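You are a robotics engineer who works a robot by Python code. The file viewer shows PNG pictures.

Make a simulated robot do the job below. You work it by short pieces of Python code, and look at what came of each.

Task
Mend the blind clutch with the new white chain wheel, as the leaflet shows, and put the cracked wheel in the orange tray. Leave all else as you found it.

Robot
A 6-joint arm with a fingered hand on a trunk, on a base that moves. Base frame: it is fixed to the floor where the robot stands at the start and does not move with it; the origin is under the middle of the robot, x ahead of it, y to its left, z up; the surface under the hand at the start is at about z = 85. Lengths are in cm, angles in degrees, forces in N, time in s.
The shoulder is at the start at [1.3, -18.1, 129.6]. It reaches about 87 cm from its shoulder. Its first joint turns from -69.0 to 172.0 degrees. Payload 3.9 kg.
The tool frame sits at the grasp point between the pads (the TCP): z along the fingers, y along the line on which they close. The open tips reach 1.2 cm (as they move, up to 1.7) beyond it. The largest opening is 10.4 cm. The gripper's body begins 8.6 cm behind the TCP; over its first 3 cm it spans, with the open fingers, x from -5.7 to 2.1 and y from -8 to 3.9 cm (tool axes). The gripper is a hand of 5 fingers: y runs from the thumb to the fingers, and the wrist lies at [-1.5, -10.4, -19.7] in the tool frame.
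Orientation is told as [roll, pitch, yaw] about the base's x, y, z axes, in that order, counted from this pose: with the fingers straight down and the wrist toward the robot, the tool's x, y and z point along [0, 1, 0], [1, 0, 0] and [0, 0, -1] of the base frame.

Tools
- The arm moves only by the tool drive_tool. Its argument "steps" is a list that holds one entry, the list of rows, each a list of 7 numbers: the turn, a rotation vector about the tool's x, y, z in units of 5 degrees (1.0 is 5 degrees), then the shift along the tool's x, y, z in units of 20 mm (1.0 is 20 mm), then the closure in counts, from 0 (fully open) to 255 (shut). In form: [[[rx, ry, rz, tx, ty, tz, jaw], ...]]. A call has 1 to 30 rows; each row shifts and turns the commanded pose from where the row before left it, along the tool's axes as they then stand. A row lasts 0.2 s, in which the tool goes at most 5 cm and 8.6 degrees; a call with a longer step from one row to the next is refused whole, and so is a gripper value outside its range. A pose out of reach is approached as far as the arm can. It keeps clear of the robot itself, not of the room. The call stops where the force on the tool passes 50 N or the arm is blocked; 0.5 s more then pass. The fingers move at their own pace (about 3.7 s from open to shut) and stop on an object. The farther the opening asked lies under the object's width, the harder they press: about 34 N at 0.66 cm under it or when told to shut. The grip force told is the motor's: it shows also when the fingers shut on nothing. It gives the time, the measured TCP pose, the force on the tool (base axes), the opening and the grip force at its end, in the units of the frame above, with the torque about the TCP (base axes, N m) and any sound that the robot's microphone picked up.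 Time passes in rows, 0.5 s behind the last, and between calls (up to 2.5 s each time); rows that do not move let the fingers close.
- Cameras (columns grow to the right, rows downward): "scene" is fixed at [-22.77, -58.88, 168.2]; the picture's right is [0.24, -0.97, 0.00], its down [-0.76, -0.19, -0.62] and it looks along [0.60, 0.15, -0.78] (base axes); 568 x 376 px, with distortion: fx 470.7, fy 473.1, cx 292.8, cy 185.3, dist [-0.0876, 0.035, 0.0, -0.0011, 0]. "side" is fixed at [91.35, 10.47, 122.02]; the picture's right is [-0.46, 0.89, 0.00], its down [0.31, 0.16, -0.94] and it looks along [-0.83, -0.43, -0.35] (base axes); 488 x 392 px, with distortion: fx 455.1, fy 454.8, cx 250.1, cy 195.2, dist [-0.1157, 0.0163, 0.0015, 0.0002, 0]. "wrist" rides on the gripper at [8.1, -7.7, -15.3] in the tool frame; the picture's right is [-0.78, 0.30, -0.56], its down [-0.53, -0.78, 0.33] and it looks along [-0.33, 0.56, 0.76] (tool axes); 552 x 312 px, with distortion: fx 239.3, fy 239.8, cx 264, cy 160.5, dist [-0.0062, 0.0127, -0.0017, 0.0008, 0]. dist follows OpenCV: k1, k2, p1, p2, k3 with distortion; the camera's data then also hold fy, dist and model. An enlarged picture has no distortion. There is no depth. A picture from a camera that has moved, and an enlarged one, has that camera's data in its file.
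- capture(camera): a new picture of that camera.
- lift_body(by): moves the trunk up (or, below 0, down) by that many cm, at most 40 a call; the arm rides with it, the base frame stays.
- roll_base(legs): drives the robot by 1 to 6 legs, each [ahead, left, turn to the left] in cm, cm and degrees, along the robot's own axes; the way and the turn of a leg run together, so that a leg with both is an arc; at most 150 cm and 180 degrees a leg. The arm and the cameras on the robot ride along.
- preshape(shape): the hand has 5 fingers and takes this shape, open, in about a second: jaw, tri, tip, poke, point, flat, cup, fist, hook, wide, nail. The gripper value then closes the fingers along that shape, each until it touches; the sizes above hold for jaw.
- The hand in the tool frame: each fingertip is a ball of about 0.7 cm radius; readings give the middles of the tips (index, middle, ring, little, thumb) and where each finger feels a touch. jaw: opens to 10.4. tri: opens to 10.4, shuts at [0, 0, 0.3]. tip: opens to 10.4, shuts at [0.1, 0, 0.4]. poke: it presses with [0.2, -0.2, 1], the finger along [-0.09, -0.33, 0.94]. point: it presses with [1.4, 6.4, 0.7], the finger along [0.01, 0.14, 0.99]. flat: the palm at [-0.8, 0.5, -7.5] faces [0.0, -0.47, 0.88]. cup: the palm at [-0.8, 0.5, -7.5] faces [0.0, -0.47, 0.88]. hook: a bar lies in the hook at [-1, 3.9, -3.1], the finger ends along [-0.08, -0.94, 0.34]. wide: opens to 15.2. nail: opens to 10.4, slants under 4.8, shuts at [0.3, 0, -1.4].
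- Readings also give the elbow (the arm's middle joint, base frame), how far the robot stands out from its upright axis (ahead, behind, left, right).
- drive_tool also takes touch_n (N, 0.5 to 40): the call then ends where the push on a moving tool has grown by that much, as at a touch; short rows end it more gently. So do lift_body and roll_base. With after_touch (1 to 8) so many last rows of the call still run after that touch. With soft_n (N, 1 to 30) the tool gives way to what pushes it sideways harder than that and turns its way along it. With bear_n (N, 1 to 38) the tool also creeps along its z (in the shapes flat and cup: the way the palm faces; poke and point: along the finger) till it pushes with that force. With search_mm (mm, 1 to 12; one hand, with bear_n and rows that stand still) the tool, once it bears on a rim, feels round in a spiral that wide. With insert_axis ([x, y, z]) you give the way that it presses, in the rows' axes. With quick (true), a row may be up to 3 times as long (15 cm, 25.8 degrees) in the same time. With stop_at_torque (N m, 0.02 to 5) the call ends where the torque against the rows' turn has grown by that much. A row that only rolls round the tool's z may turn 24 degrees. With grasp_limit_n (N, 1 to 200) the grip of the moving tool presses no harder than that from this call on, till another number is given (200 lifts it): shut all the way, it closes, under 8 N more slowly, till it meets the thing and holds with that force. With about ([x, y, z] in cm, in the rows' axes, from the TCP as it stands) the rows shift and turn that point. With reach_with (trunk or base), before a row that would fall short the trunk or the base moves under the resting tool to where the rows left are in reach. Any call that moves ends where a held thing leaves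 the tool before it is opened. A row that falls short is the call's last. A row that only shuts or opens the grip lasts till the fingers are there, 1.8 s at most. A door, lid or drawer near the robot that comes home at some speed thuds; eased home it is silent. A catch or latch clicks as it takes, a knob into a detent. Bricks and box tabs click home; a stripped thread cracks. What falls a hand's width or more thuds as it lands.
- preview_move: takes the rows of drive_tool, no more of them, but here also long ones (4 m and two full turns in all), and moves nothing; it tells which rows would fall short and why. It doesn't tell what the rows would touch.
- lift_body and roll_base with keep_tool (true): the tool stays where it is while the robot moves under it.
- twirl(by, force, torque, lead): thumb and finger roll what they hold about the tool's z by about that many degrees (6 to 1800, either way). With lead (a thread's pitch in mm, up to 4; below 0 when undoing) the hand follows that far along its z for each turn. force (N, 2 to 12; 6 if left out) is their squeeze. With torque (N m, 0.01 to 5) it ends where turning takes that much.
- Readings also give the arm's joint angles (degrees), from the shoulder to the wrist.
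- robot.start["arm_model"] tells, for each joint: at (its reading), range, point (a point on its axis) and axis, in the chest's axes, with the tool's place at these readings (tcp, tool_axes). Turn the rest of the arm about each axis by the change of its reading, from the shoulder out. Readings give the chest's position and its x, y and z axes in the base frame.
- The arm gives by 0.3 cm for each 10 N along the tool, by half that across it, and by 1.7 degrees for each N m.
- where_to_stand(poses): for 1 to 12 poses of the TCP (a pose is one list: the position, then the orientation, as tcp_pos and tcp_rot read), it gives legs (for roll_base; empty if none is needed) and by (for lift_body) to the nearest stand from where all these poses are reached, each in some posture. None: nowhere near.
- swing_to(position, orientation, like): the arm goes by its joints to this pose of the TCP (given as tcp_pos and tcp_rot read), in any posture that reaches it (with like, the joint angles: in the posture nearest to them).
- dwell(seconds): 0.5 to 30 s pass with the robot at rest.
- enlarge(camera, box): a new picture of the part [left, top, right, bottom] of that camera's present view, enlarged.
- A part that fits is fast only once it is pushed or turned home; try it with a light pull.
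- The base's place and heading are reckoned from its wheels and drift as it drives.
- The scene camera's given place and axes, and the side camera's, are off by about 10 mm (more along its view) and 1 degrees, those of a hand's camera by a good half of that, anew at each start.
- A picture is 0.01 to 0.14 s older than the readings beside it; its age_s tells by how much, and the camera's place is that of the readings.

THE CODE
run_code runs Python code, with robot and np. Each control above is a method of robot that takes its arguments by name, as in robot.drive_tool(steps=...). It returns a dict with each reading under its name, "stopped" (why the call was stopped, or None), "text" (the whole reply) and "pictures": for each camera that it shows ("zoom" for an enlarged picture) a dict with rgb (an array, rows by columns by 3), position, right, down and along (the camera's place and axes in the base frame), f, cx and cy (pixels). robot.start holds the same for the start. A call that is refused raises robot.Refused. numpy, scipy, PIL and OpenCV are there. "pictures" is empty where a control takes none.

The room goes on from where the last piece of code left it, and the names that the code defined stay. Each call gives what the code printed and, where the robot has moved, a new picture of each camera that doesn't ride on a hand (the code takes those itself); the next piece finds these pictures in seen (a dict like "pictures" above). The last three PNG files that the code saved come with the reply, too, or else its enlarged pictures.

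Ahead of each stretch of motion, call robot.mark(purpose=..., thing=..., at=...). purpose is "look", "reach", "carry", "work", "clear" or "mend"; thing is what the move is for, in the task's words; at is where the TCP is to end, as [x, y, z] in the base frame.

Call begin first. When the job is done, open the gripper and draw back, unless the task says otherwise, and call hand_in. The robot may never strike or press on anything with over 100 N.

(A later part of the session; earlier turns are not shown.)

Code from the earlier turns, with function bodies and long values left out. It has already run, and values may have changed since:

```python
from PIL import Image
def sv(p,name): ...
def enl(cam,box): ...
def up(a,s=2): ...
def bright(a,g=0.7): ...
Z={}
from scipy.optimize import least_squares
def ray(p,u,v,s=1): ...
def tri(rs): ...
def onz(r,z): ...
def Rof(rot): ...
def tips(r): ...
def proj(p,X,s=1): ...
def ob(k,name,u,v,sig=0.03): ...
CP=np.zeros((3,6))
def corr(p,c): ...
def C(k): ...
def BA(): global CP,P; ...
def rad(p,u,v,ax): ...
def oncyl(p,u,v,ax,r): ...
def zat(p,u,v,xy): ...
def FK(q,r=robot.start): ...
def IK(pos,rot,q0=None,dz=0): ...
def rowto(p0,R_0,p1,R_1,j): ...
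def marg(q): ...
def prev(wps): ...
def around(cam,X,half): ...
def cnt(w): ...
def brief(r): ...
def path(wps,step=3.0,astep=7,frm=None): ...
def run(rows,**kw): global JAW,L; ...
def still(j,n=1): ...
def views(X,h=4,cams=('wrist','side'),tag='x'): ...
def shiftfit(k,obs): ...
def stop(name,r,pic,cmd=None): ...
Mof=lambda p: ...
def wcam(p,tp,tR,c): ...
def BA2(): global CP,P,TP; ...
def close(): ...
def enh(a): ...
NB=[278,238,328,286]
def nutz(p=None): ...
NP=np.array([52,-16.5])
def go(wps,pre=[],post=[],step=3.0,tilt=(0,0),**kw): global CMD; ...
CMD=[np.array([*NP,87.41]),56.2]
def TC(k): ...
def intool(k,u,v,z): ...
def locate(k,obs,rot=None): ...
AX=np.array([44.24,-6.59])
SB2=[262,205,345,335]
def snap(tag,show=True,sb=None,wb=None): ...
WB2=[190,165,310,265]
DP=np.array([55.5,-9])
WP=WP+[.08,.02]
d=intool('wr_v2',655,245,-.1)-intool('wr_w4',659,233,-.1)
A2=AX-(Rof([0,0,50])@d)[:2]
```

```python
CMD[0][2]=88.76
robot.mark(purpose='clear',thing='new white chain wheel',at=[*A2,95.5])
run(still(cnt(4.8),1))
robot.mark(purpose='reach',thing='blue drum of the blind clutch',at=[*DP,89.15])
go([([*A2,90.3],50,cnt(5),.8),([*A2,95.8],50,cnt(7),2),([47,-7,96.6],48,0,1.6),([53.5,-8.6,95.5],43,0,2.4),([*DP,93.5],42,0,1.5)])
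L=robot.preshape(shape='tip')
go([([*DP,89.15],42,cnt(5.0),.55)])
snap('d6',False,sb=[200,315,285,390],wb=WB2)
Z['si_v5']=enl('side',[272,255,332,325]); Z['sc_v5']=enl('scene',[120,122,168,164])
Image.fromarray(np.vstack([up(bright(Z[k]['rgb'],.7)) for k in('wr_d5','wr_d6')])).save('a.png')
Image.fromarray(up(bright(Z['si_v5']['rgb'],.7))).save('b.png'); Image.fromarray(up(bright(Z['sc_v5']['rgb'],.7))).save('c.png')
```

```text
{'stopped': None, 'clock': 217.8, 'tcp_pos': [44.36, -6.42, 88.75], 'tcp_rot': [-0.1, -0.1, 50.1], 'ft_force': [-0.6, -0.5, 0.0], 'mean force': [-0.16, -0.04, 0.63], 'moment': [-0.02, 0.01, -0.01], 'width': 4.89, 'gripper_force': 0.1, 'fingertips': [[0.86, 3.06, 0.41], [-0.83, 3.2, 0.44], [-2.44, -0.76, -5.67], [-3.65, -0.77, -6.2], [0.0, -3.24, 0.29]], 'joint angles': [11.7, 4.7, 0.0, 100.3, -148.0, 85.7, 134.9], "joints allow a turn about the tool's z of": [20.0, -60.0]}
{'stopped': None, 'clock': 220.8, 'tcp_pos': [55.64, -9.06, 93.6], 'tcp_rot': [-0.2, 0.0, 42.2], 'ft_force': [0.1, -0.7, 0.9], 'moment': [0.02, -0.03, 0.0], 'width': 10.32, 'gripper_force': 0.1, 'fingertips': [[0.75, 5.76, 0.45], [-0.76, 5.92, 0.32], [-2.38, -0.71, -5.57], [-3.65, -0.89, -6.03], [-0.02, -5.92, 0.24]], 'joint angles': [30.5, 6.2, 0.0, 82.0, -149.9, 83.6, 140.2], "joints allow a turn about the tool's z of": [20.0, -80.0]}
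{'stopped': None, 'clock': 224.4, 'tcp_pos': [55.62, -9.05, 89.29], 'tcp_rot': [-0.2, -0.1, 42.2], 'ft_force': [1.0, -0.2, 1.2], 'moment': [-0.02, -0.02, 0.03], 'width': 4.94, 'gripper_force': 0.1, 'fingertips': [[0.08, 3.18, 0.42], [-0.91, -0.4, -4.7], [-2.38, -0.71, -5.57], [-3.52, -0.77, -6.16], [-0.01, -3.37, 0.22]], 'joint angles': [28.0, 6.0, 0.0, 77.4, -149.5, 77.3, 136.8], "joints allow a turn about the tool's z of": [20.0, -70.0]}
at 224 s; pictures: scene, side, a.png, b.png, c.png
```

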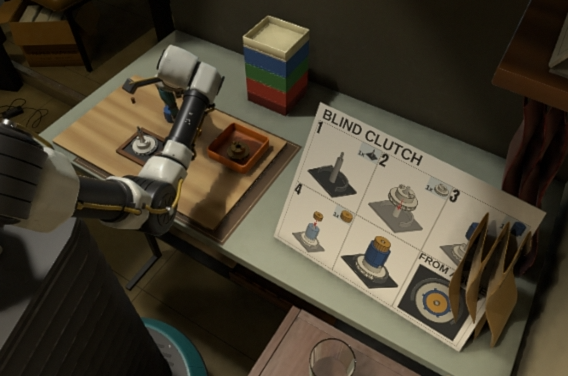

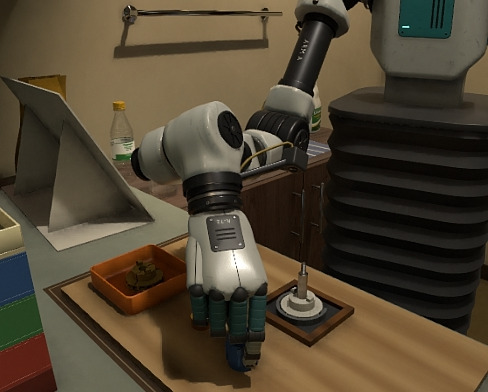

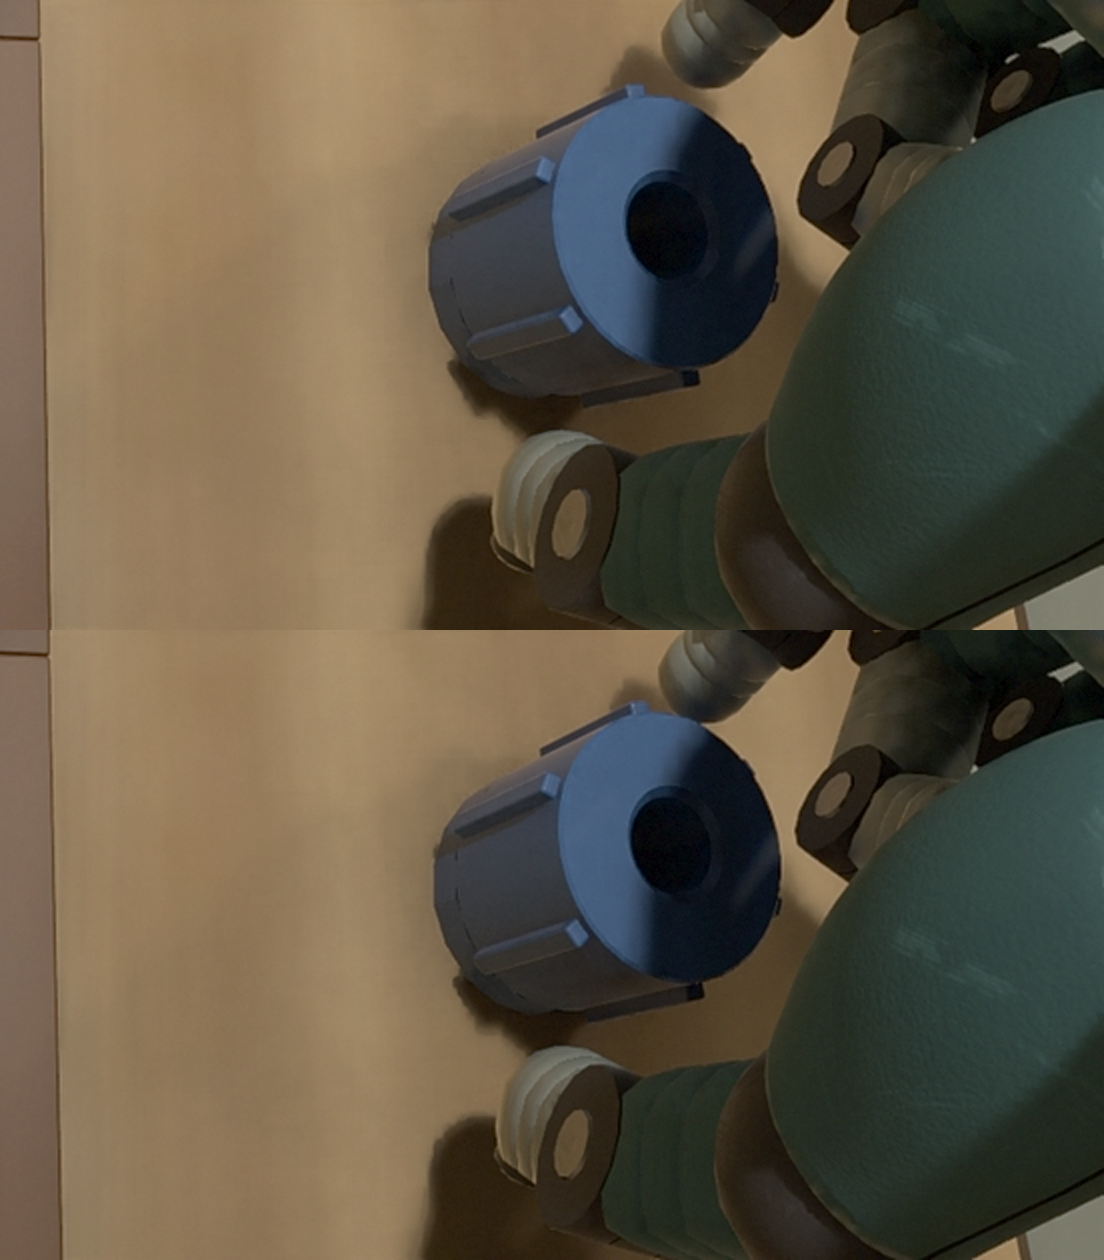

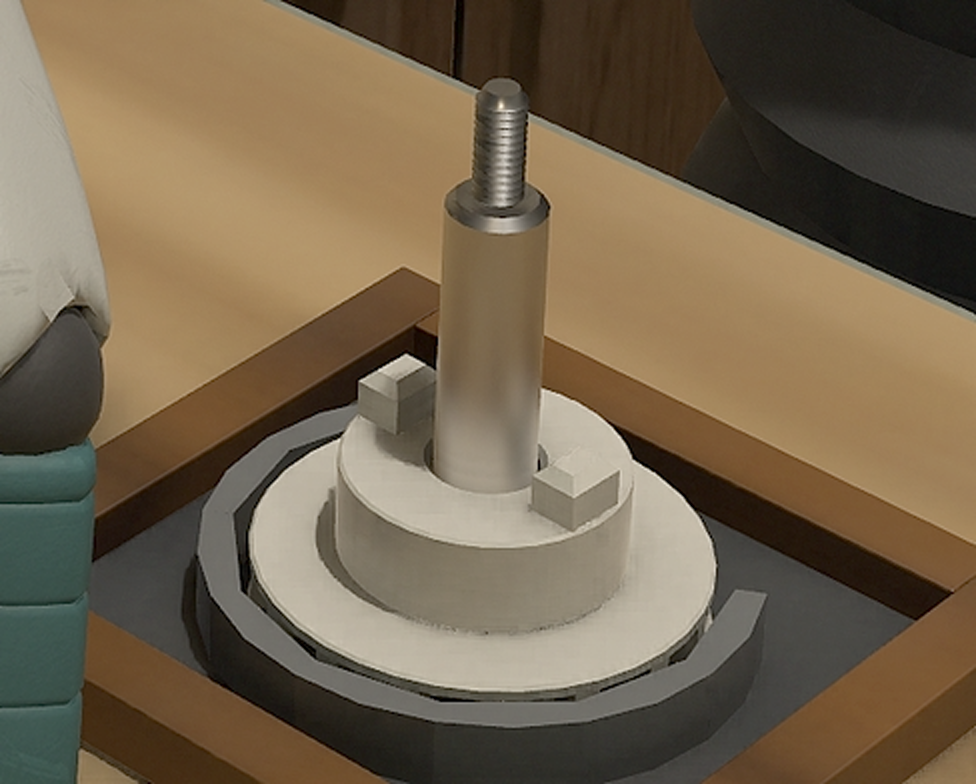

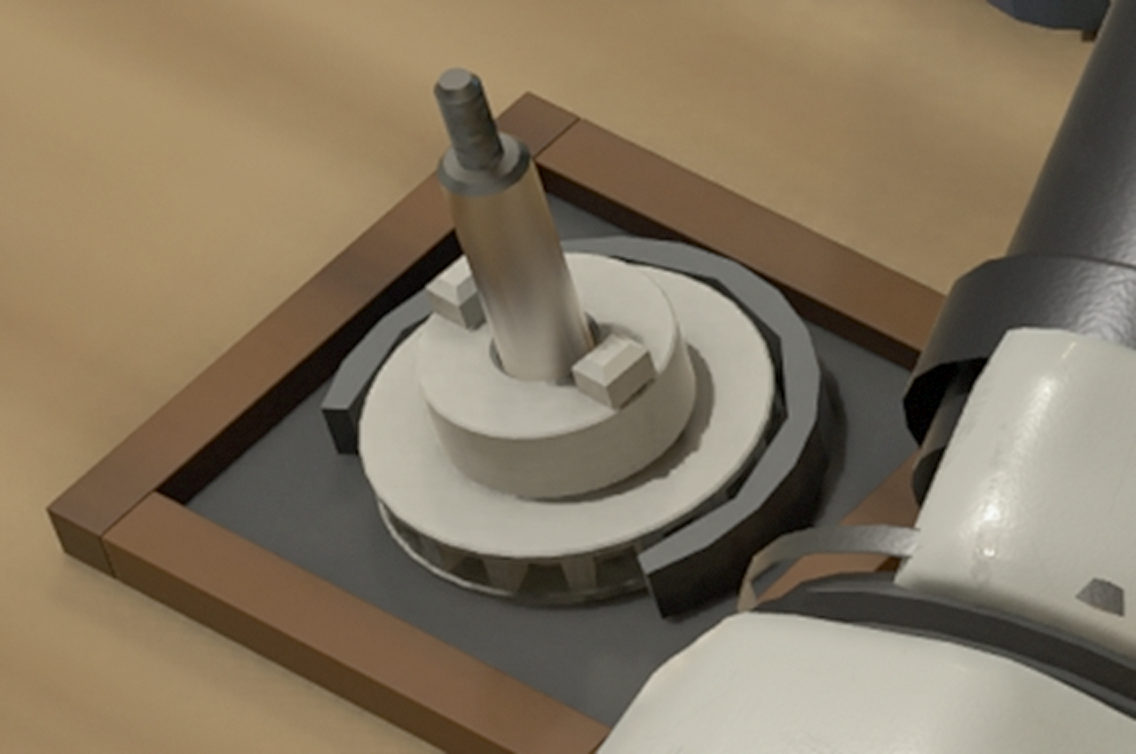

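```python
def ang(k,a,b,z): 
    v=onz(ray(C(k),*b,2),z)-onz(ray(C(k),*a,2),z); return np.degrees(np.arctan2(v[1],v[0]))
an=ang('si_v5',(402,364),(575,462),89.42); ao=ang('si_d3',(426,494),(527,545),89.42); print(an,ao,ang('sc_v5',(612,351),(460,277),89.42))
d=intool('wr_d6',550,786-630,-.5)-intool('wr_d5',545,171,-.5); print(d)
D2=DP+(Rof([0,0,42])@d)[:2]
go([([*D2,89.12],42,cnt(4.6))],post=still(255,3),grasp_limit_n=7,tilt=(-.1,-.15))
robot.mark(purpose='carry',thing='blue drum of the blind clutch',at=[*AX,91.8])
YD=42+(an-ao); print(YD)
go([([*D2,91],42,255,.7),([54,-8.7,95],41.5,255,2),([50,-7.8,97.7],41,255,2.4),([*AX,97.4],YD,255,1.6)])
snap('d7',sb=SB2,wb=WB2)
```

```text
68.76899240900119 72.40735158933273 73.28457107450801
[0.01 0.21 0.  ]
{'stopped': None, 'clock': 226.4, 'tcp_pos': [55.59, -8.92, 89.13], 'tcp_rot': [0.1, 0.5, 42.2], 'ft_force': [0.1, 0.0, 0.0], 'mean force': [0.18, -0.06, 0.12], 'moment': [-0.04, 0.0, -0.05], 'width': 3.3, 'gripper_force': 7.4, 'fingertips': [[-0.05, 2.17, 0.4], [-0.77, -0.45, -5.45], [-2.44, -0.76, -6.23], [-3.67, -0.73, -6.79], [-0.01, -2.25, 0.24]], 'touch': [[0.11, 1.67, 0.42], None, None, None, [-0.09, -1.67, 0.18]], 'joint angles': [28.5, 5.7, 0.0, 76.7, -150.0, 77.6, 137.0], "joints allow a turn about the tool's z of": [20.0, -70.0]}
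38.36164081966845
{'stopped': None, 'clock': 230.1, 'tcp_pos': [44.24, -6.57, 97.64], 'tcp_rot': [0.2, 0.3, 38.6], 'ft_force': [0.1, -0.6, -0.2], 'moment': [0.02, 0.03, -0.01], 'width': 3.17, 'gripper_force': 7.3, 'fingertips': [[-0.05, 2.17, 0.4], [-0.78, -0.3, -5.84], [-2.59, -0.5, -6.54], [-3.75, -0.5, -7.06], [0.02, -2.25, 0.31]], 'touch': [[0.12, 1.71, 0.39], None, None, None, [-0.16, -1.63, 0.28]], 'joint angles': [17.1, 3.8, 0.0, 113.4, -154.2, 98.5, 152.5], "joints allow a turn about the tool's z of": [10.0, -50.0]}
at 230 s; pictures: scene, side, a.png, b.png
```

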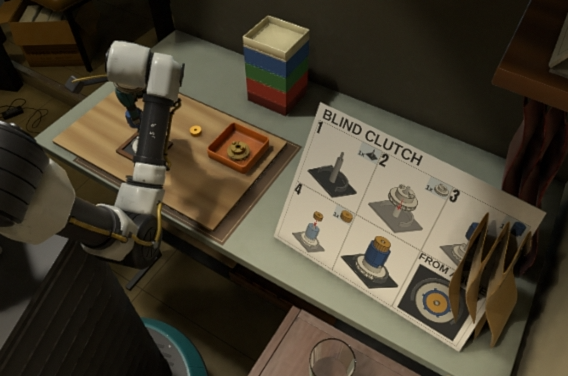

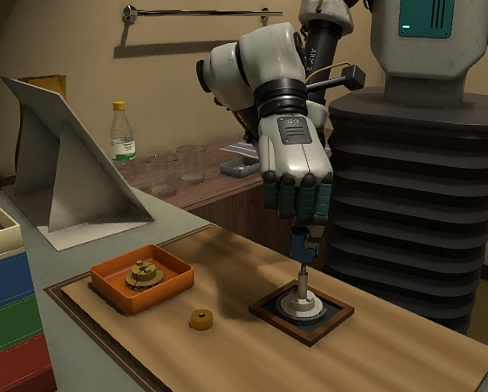

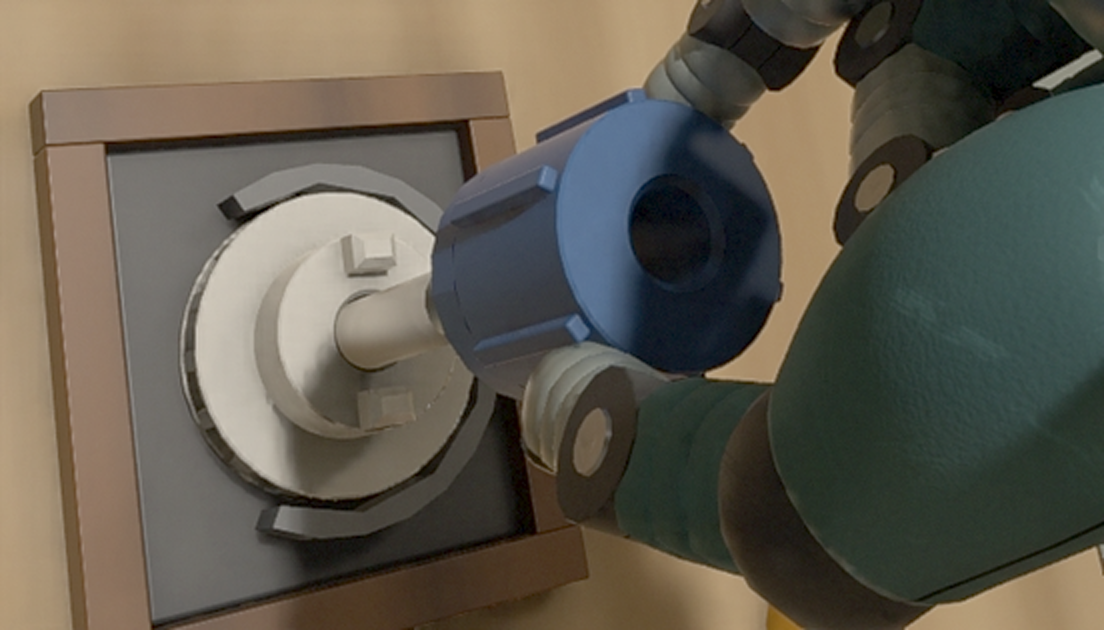

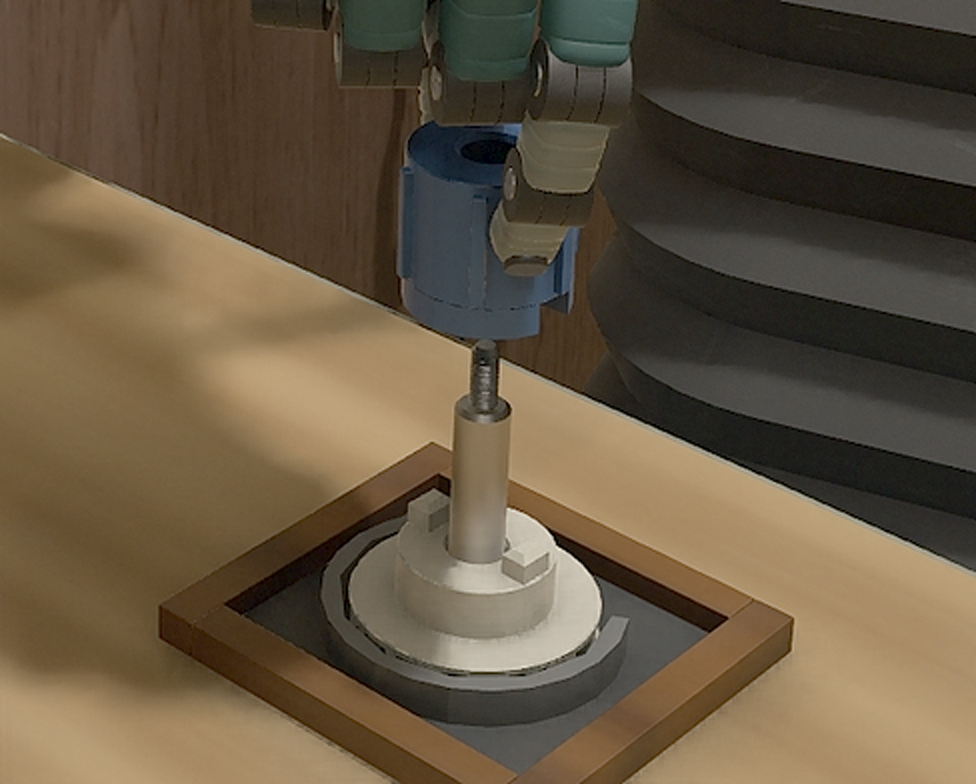

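```python
def fitframe(k,obs,yaw):
    def f(x): 
        R=Rof(x[3:]); return np.r_[np.concatenate([proj(wcam(Z[k],x[:3],R,CP[2]),P[n],2)[0]-uv for n,uv in obs.items()]),(x[3:]-yaw)/.12]
    s=least_squares(f,np.r_[L['tcp_pos'],yaw]); return s.x,s.fun
a,e=fitframe('wr_d3',dict(fC=(49,69),fD=(512,81),fA=(571,598)),[-.1,.25,42.1]); print(a,e)
b,e=fitframe('wr_d7',dict(fC=(42,91),fD=(502,71),fA=(588,577)),[.15,.3,38.55]); print(b,e)
for k,x,ribs,lugs in(('wr_d3',a,[(636,91),(545,171),(571,320)],[(371,252),(387,411)]),('wr_d7',b,[(637,95),(548,180),(578,328)],[(379,249),(398,407)])):
    R=Rof(x[3:]); rb=[intool(k,*q,-.42) for q in ribs]; c=rb[0]+rb[2]-rb[1]; v=R@(rb[0]-rb[2])
    lg=[onz(ray(wcam(Z[k],x[:3],R,CP[2]),*q,2),89.42) for q in lugs]; w=lg[0]-lg[1]
    print(k,c,'drum',x[:3]+R@c,np.degrees(np.arctan2(v[1],v[0]))+30,'lugs',np.mean(lg,0),np.degrees(np.arctan2(w[1],w[0])))
print(intool('wr_d3',665,231,-.55),intool('wr_d7',669,237,-.55))
print(onz(ray(C('si_v5'),503,88,2),93.74))
```

```text
[44.41 -6.61 97.45 -0.15  0.26 42.22] [-0.5   0.47  0.12  0.02  0.44 -0.53 -0.39  0.08  1.01]
[44.2  -6.56 97.69  0.12  0.31 38.61] [-0.49  0.08  0.17  0.52  0.38 -0.56 -0.27  0.11  0.53]
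wr_d3 [ 0.15 -0.05 -0.42] drum [44.27 -6.54 97.87] 76.00066951766138 lugs [44.28 -6.58 89.42] 73.70362548025498
wr_d7 [ 0.08 -0.06 -0.42] drum [44.11 -6.53 98.11] 73.99394519620805 lugs [44.35 -6.52 89.42] 71.1610079510865
[ 0.18 -0.13 -0.55] [ 0.1  -0.18 -0.55]
[44.25 -6.47 93.74]
at 230 s; pictures: none, as the robot has not moved
```

```python
CMD=[np.array([AX[0]-.19,AX[1]-.01,97.65]),38.6]
A3=AX+[0,.04]
go([([*A3,96.7],37.6,255,.5),([*A3,94],37.6,255,.3),([*A3,92.6],37.6,255,.45),([*A3,91.3],37.6,255,.15)],touch_n=3.5,tilt=(.15,.15))
snap('d8',wb=WB2)
```

```text
{'stopped': "stopped in row 24: the force on the tool changed by as much as was asked; the commanded pose now lies on the row's line, as far along as the tool got", 'clock': 235.4, 'tcp_pos': [44.47, -6.54, 91.62], 'tcp_rot': [0.0, -0.1, 37.3], 'ft_force': [-0.8, 1.3, 0.0], 'moment': [0.01, 0.01, -0.01], 'width': 3.23, 'gripper_force': 7.1, 'fingertips': [[-0.04, 2.13, 0.31], [-0.78, -0.3, -5.84], [-2.59, -0.5, -6.54], [-3.75, -0.5, -7.06], [0.09, -2.3, 0.34]], 'touch': [[0.16, 1.7, 0.27], None, None, None, [-0.06, -1.82, 0.33]], 'joint angles': [11.0, 3.3, 0.0, 108.5, -155.5, 87.7, 148.9], "joints allow a turn about the tool's z of": [10.0, -70.0], 'stopped in row 24': "the force on the tool changed by as much as was asked; the commanded pose now lies on the row's line, as far along as the tool got"}
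at 235 s; pictures: scene, side, a.png, b.png
```

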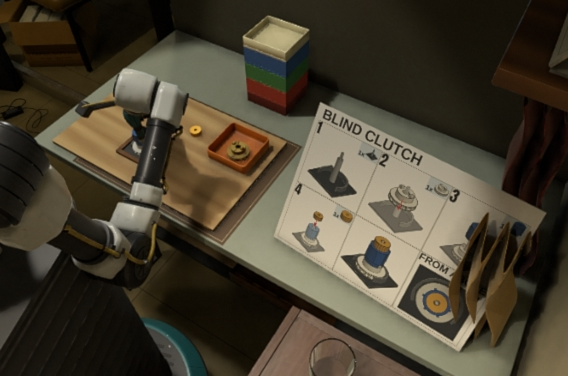

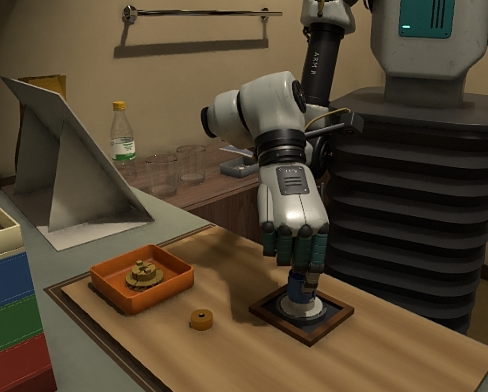

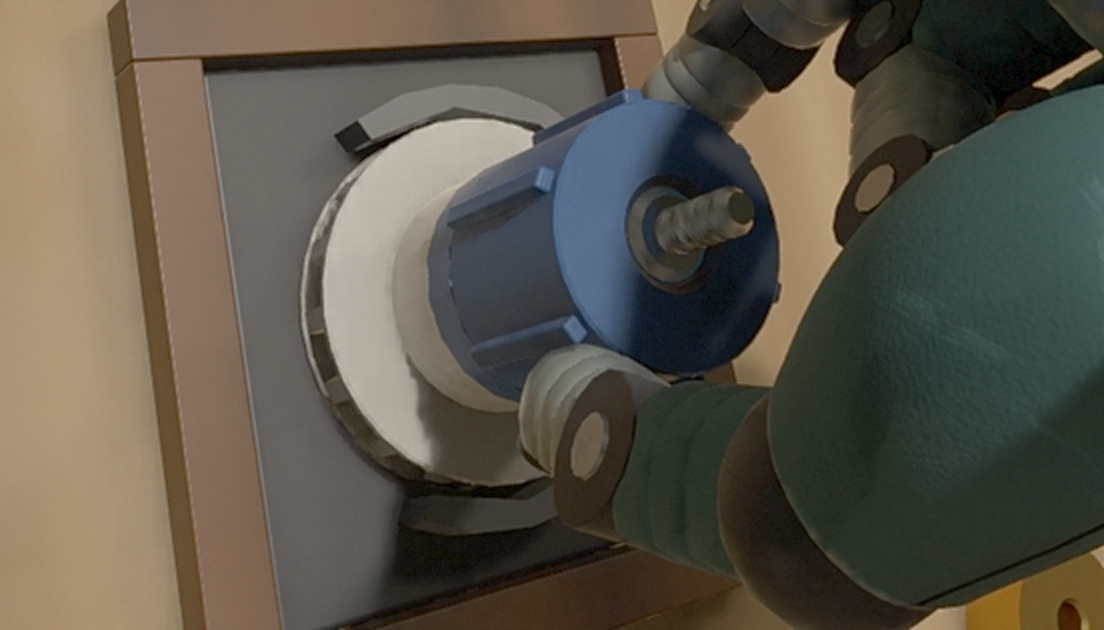

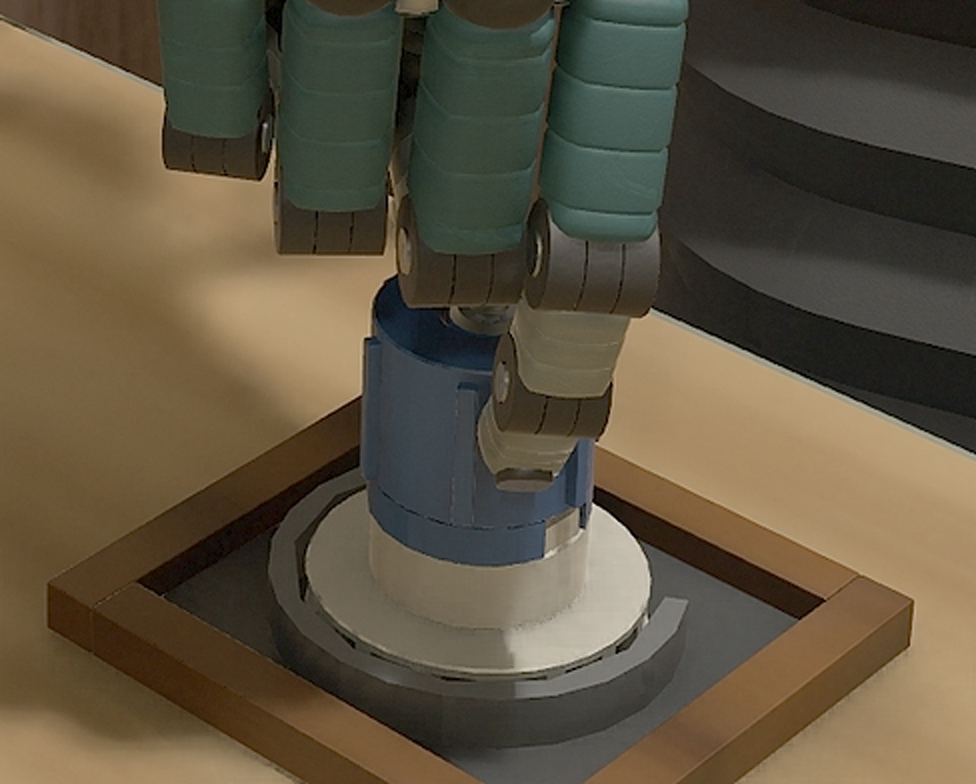

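```python
CMD[0][2]=91.65
robot.mark(purpose='clear',thing='blue drum of the blind clutch',at=[*A3,95.5])
run(still(cnt(5.2),1))
robot.mark(purpose='reach',thing='nut of the blind clutch',at=[*NP,87.45])
N2=NP-[.08,0]
go([([*A3,95.5],39,cnt(5.2),1.3),([46.5,-9.5,96.3],45,cnt(4.6),2),([50.5,-14.6,93.5],54,cnt(4.4),2.5),([*N2,90],56,cnt(4.4),2),([*N2,87.6],56,cnt(4.4),.8)])
snap('m0',wb=WB2,sb=[170,285,240,345])
```

```text
{'stopped': None, 'clock': 237.0, 'tcp_pos': [44.5, -6.5, 91.75], 'tcp_rot': [0.0, -0.1, 37.3], 'ft_force': [0.1, -0.7, -0.7], 'mean force': [-0.82, 0.21, 0.15], 'moment': [0.01, 0.0, 0.02], 'width': 5.18, 'gripper_force': 0.0, 'fingertips': [[0.01, 3.25, 0.42], [-0.86, -0.45, -4.81], [-2.55, -0.68, -5.72], [-3.63, -0.87, -6.19], [0.01, -3.43, 0.3]], 'joint angles': [11.2, 3.2, 0.0, 108.3, -155.5, 87.6, 148.8], "joints allow a turn about the tool's z of": [10.0, -70.0]}
{'stopped': None, 'clock': 241.2, 'tcp_pos': [52.08, -16.38, 87.63], 'tcp_rot': [-0.1, 0.0, 55.6], 'ft_force': [0.2, 0.7, 0.3], 'moment': [0.01, -0.01, 0.01], 'width': 4.5, 'gripper_force': 0.0, 'fingertips': [[-0.05, 2.94, 0.43], [-0.86, -0.45, -4.81], [-2.46, -0.74, -5.53], [-3.63, -0.87, -6.19], [0.03, -3.03, 0.2]], 'joint angles': [25.4, 16.9, 0.0, 74.3, -132.7, 80.8, 119.8], "joints allow a turn about the tool's z of": [40.0, -80.0]}
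at 241 s; pictures: scene, side, a.png, b.png
```

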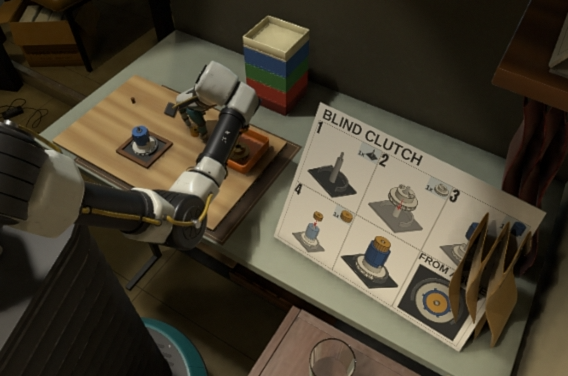

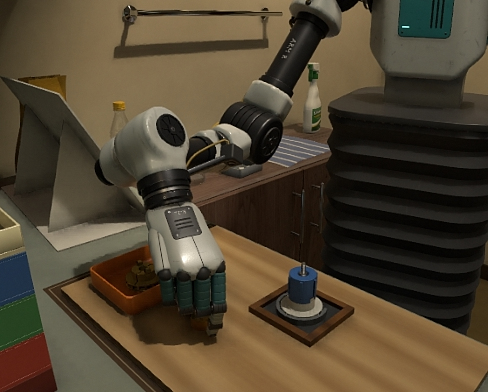

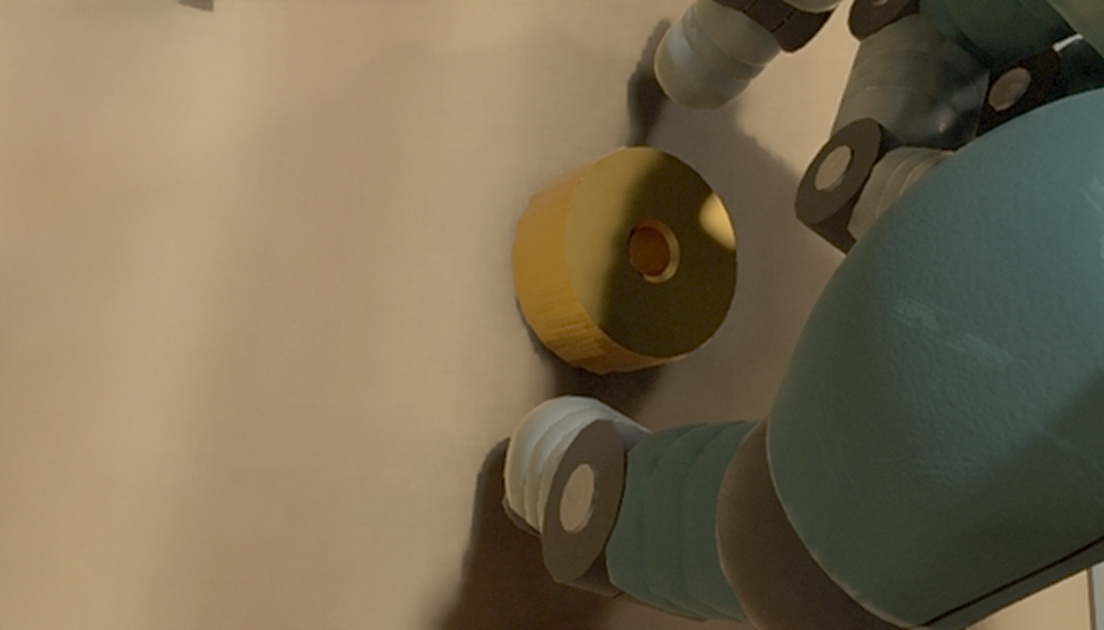

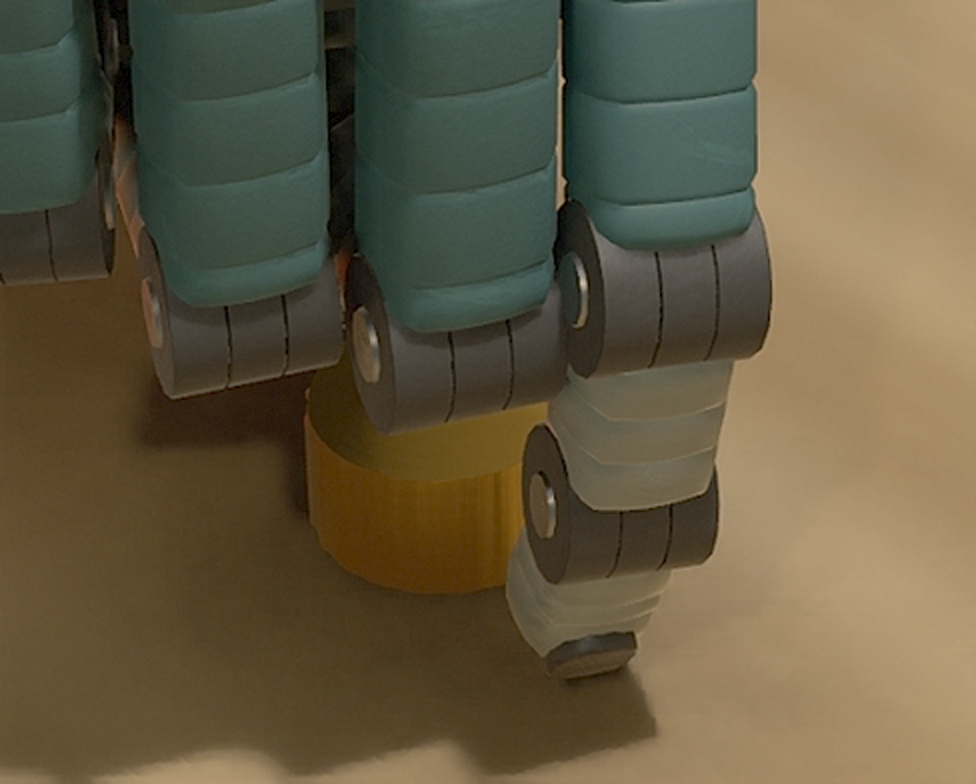

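```python
d=intool('wr_m0',654,251,-.06); print(d); d[2]=0; d-=[0,-.05,0]
N3=N2+(Rof([0,0,56])@d)[:2]
go([([*N3,87.44],56,cnt(3.8))],post=still(255,3),grasp_limit_n=6)
robot.mark(purpose='carry',thing='nut of the blind clutch',at=[44.2,-6.5,93.9])
A4=np.array([44.12,-6.55])
go([([*N3,89.5],56,255,.7),([50.5,-14.6,93.5],62,255,2.3),([46,-9,96],73,255,2.5),([*A4,95.8],76.4,255,1.6),([*A4,95.35],76.4,255,.5)])
snap('m1',wb=[225,175,315,245],sb=[278,232,328,286])
```

```text
[-0.02 -0.2  -0.06]
{'stopped': None, 'clock': 243.5, 'tcp_pos': [52.0, -16.64, 87.57], 'tcp_rot': [-0.1, 0.0, 55.6], 'ft_force': [-0.8, -1.1, 0.1], 'mean force': [0.1, 0.13, -0.31], 'moment': [0.0, -0.01, 0.03], 'width': 2.46, 'gripper_force': 5.8, 'fingertips': [[0.02, 1.85, 0.33], [-0.82, -0.28, -5.65], [-2.48, -0.69, -6.32], [-3.48, -0.66, -6.99], [-0.02, -1.79, 0.34]], 'touch': [[0.02, 1.56, 0.44], None, None, None, [-0.04, -1.16, 0.37]], 'joint angles': [25.1, 17.1, 0.0, 74.4, -132.4, 80.6, 119.7], "joints allow a turn about the tool's z of": [40.0, -80.0]}
{'stopped': None, 'clock': 246.5, 'tcp_pos': [44.3, -6.57, 95.45], 'tcp_rot': [-0.3, 0.1, 76.2], 'ft_force': [-0.9, -0.1, -0.9], 'moment': [0.03, -0.01, -0.03], 'width': 2.46, 'gripper_force': 6.0, 'fingertips': [[0.02, 1.85, 0.33], [-0.83, -0.17, -5.95], [-2.49, -0.36, -6.51], [-3.71, -0.61, -7.02], [-0.02, -1.79, 0.34]], 'touch': [[0.0, 1.53, 0.35], None, None, None, [-0.04, -1.19, 0.29]], 'joint angles': [23.4, 6.1, 0.0, 95.4, -137.0, 104.0, 118.1], "joints allow a turn about the tool's z of": [50.0, -20.0]}
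at 247 s; pictures: scene, side, a.png, b.png
```

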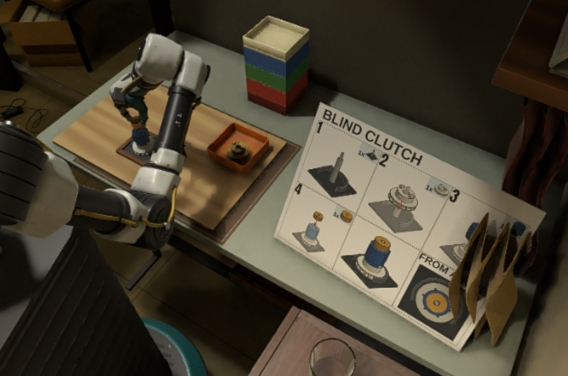

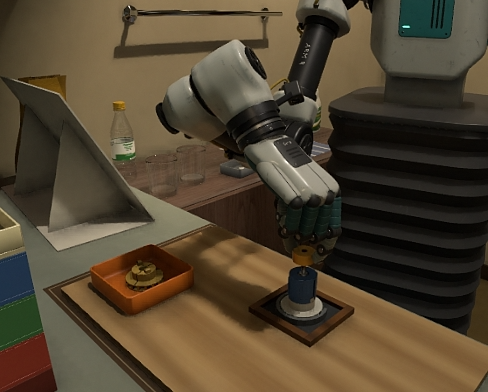

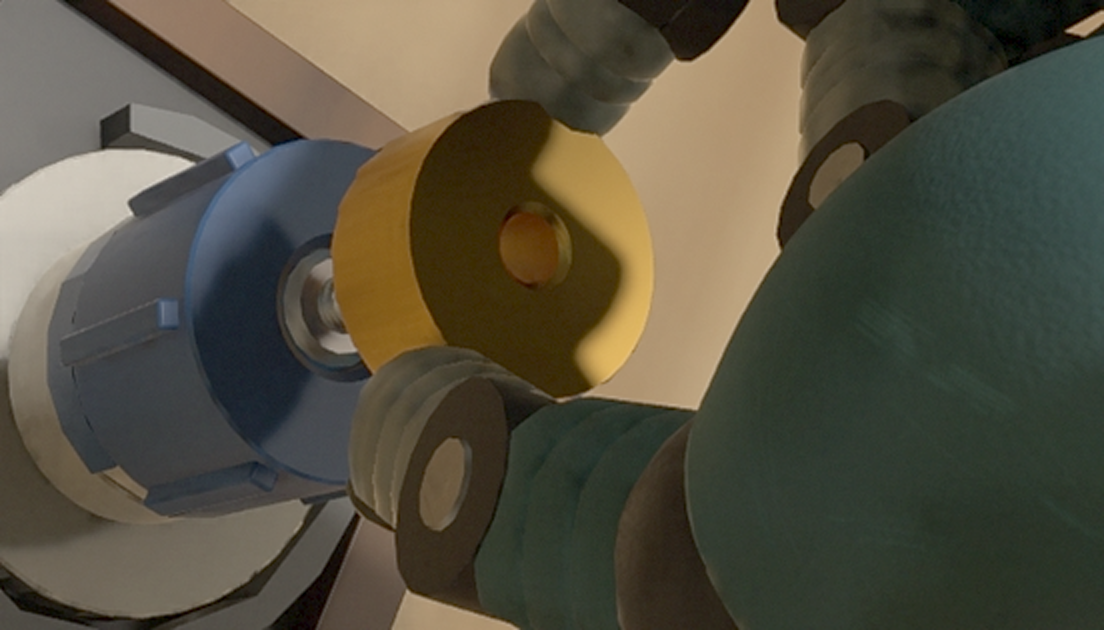

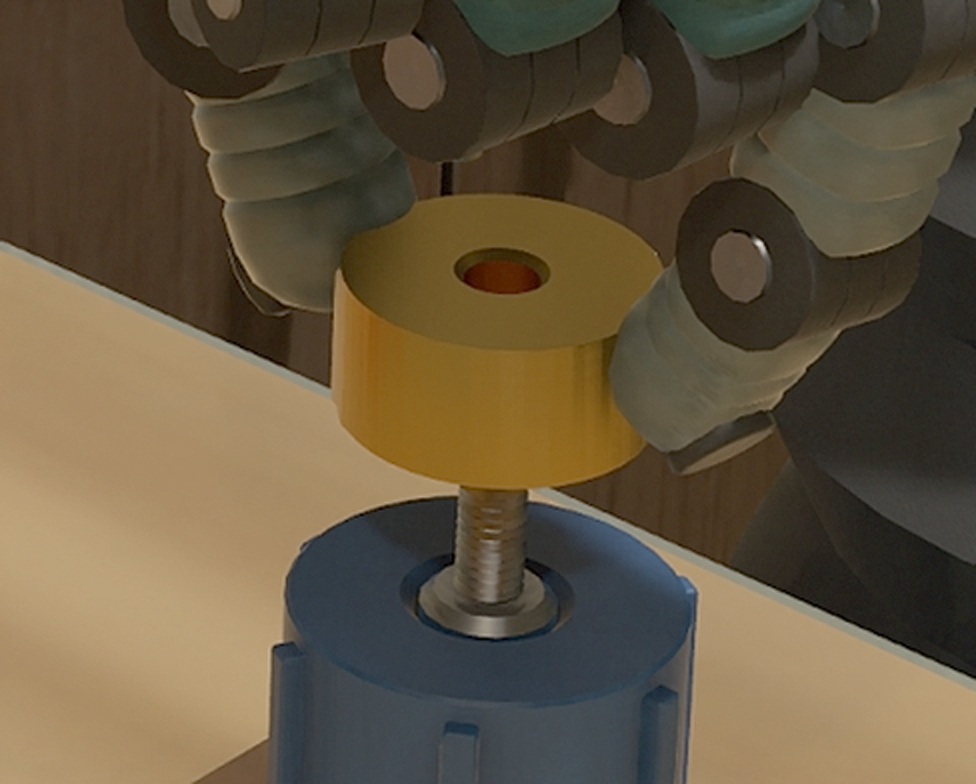

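```python
w=wcam(Z['wr_m1'],np.array(L['tcp_pos']),Rof(L['tcp_rot']),CP[2]); s=C('si_m1')
n_,e1=tri([ray(s,502,271,2),ray(w,535,246,2)]); h_,e2=tri([ray(s,488,596,2),ray(w,335,307,2)]); g_,e3=tri([ray(s,489,606,2),ray(w,331,308,2)])
print(n_,e1,h_,e2,g_,e3)
```

```text
[44.43 -6.47 95.51] [0.05 0.05] [44.24 -6.51 92.26] [0.03 0.03] [44.25 -6.5  92.16] [0.03 0.03]
at 247 s; pictures: none, as the robot has not moved
```

```python
A4=A4-[.17,.035]
go([([*A4,95.05],76.4,255,.2),([*A4,93.5],76.4,255,.13)],touch_n=2.5)
print(nutz()[0]); snap('m2',wb=[225,175,315,245],sb=NB)
```

```text
{'stopped': "stopped in row 13: the force on the tool changed by as much as was asked; the commanded pose now lies on the row's line, as far along as the tool got", 'clock': 249.7, 'tcp_pos': [44.21, -6.45, 94.05], 'tcp_rot': [-0.2, 0.0, 76.0], 'ft_force': [-1.7, -0.7, -0.3], 'moment': [0.03, 0.01, 0.02], 'width': 2.44, 'gripper_force': 6.1, 'fingertips': [[0.02, 1.85, 0.33], [-0.83, -0.17, -5.95], [-2.49, -0.36, -6.51], [-3.71, -0.61, -7.02], [-0.02, -1.79, 0.34]], 'touch': [[0.03, 1.47, 0.41], None, None, None, [0.0, -1.23, 0.31]], 'joint angles': [22.1, 6.2, 0.0, 94.5, -137.3, 102.3, 116.7], "joints allow a turn about the tool's z of": [50.0, -20.0], 'stopped in row 13': "the force on the tool changed by as much as was asked; the commanded pose now lies on the row's line, as far along as the tool got"}
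92.7849999999991
at 250 s; pictures: scene, side, a.png, b.png
```

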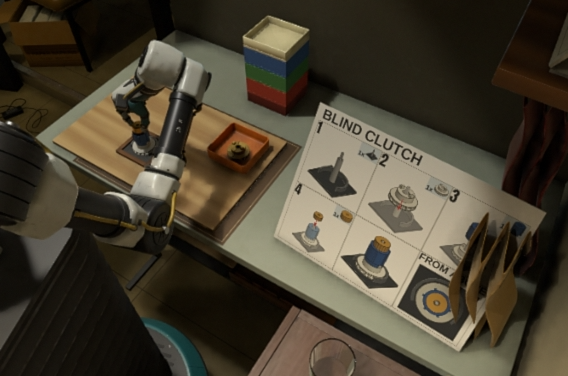

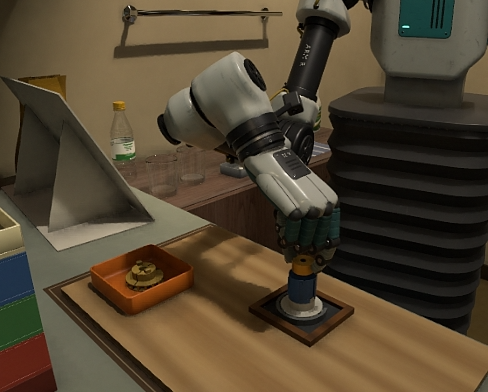

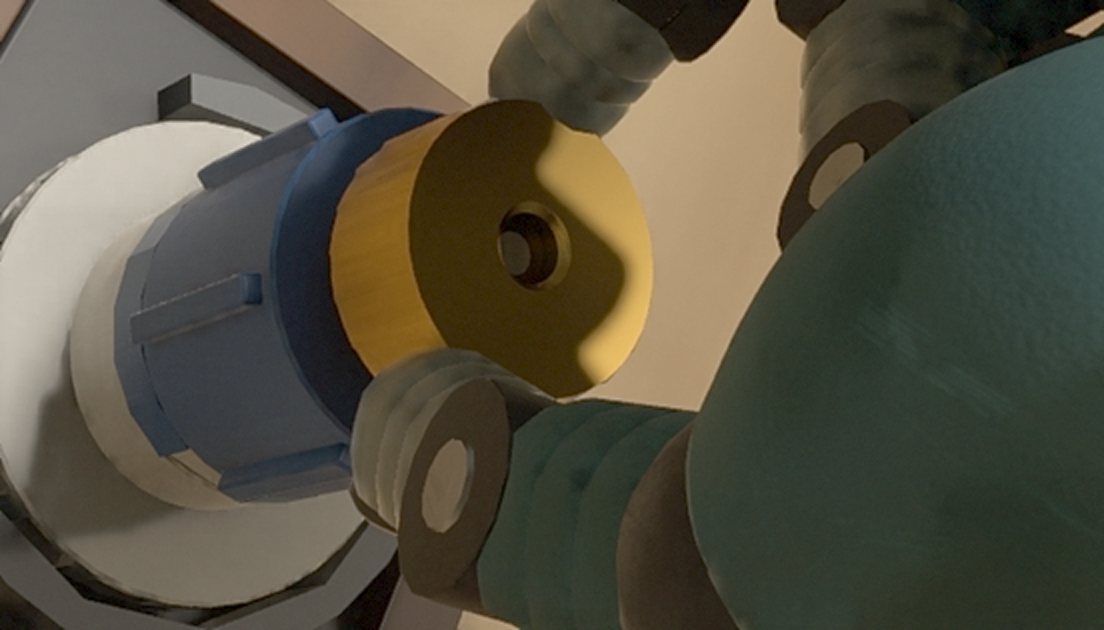

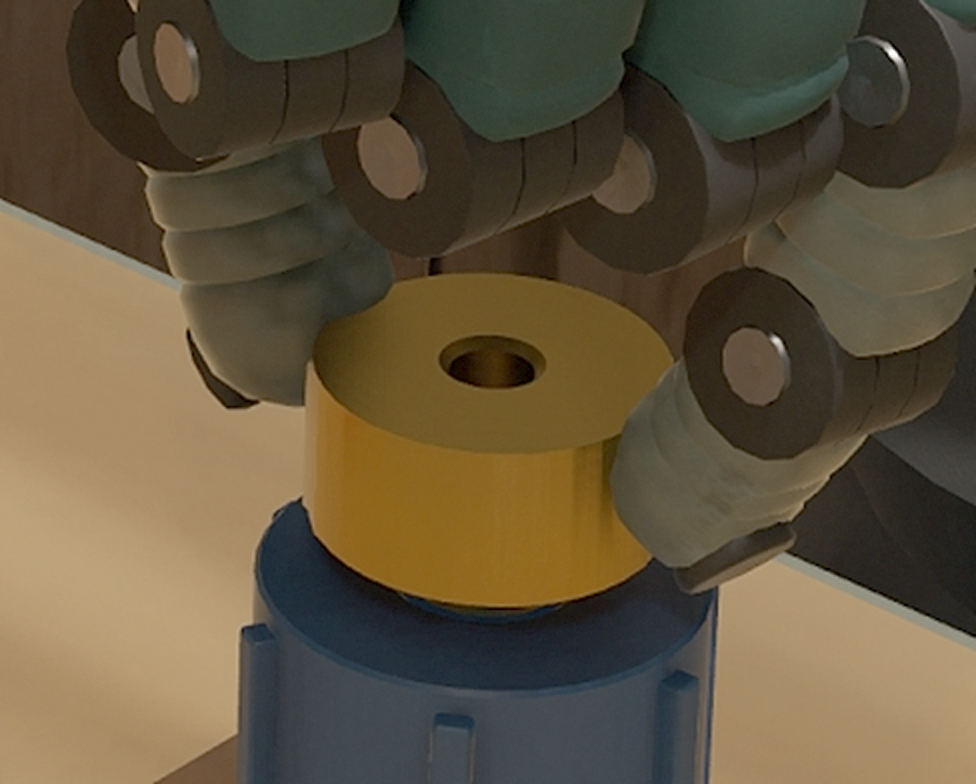

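```python
robot.mark(purpose='work',thing='nut of the blind clutch',at=[44.2,-6.5,93.6])
L=robot.twirl(by=390,force=5,lead=1.5); brief(L); z1=nutz()[0]; print(z1)
if z1<92.68 and not L['stopped']:
    L=robot.twirl(by=600,force=5,lead=1.5,torque=0.06); print(L['text']); print(nutz()[0])
snap('m3',wb=[225,175,315,245],sb=NB)
```

```text
{'stopped': None, 'clock': 270.2, 'tcp_pos': [44.26, -6.64, 93.92], 'tcp_rot': [-0.2, 0.0, 76.0], 'ft_force': [-1.1, -0.3, 0.2], 'moment': [0.0, 0.02, -0.01], 'width': 3.04, 'gripper_force': 0.0, 'fingertips': [[0.67, 2.3, 0.41], [-0.85, -0.24, -5.07], [-2.45, -0.49, -5.91], [-3.56, -0.58, -6.5], [-0.62, -2.11, 0.35]], 'joint angles': [22.0, 6.2, 0.0, 94.3, -137.3, 102.1, 116.5], 'fingers rolled': 389.0, 'strokes': 10}
92.6799999999992
clock: 302.6
tcp_pos: [44.25, -6.62, 93.6]
tcp_rot: [-0.1, 0.0, 76.2]
ft_force: [0.5, 0.1, 0.5]
mean force: [0.04, -0.76, 0.02]
moment: [0.01, 0.0, 0.03]
width: 2.95
gripper_force: 0.0
shape: tip
fingertips: [[0.77, 2.13, 0.35], [-0.9, -0.29, -4.9], [-2.55, -0.7, -5.73], [-3.7, -0.68, -6.39], [-0.85, -2.06, 0.27]]
joint angles: [21.9, 6.2, 0.0, 93.9, -137.3, 101.8, 116.2]
elbow: [15.93, -21.95, 99.91]
trunk travel left (down, up): [-39.8, 5.9]
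robot x, y, heading: [0.56, 0.18, 0.0]
stands out: [50.9, 28.4, 28.4, 28.4]
chest position: [-2.59, -0.19, 129.56]
chest axes: [[0.9999, 0.0, -0.0112], [0.0, 1.0, 0.002], [0.0112, -0.002, 0.9999]]
fingers rolled: 599.0
strokes: 15
92.4599999999994
at 303 s; pictures: scene, side, a.png, b.png
```

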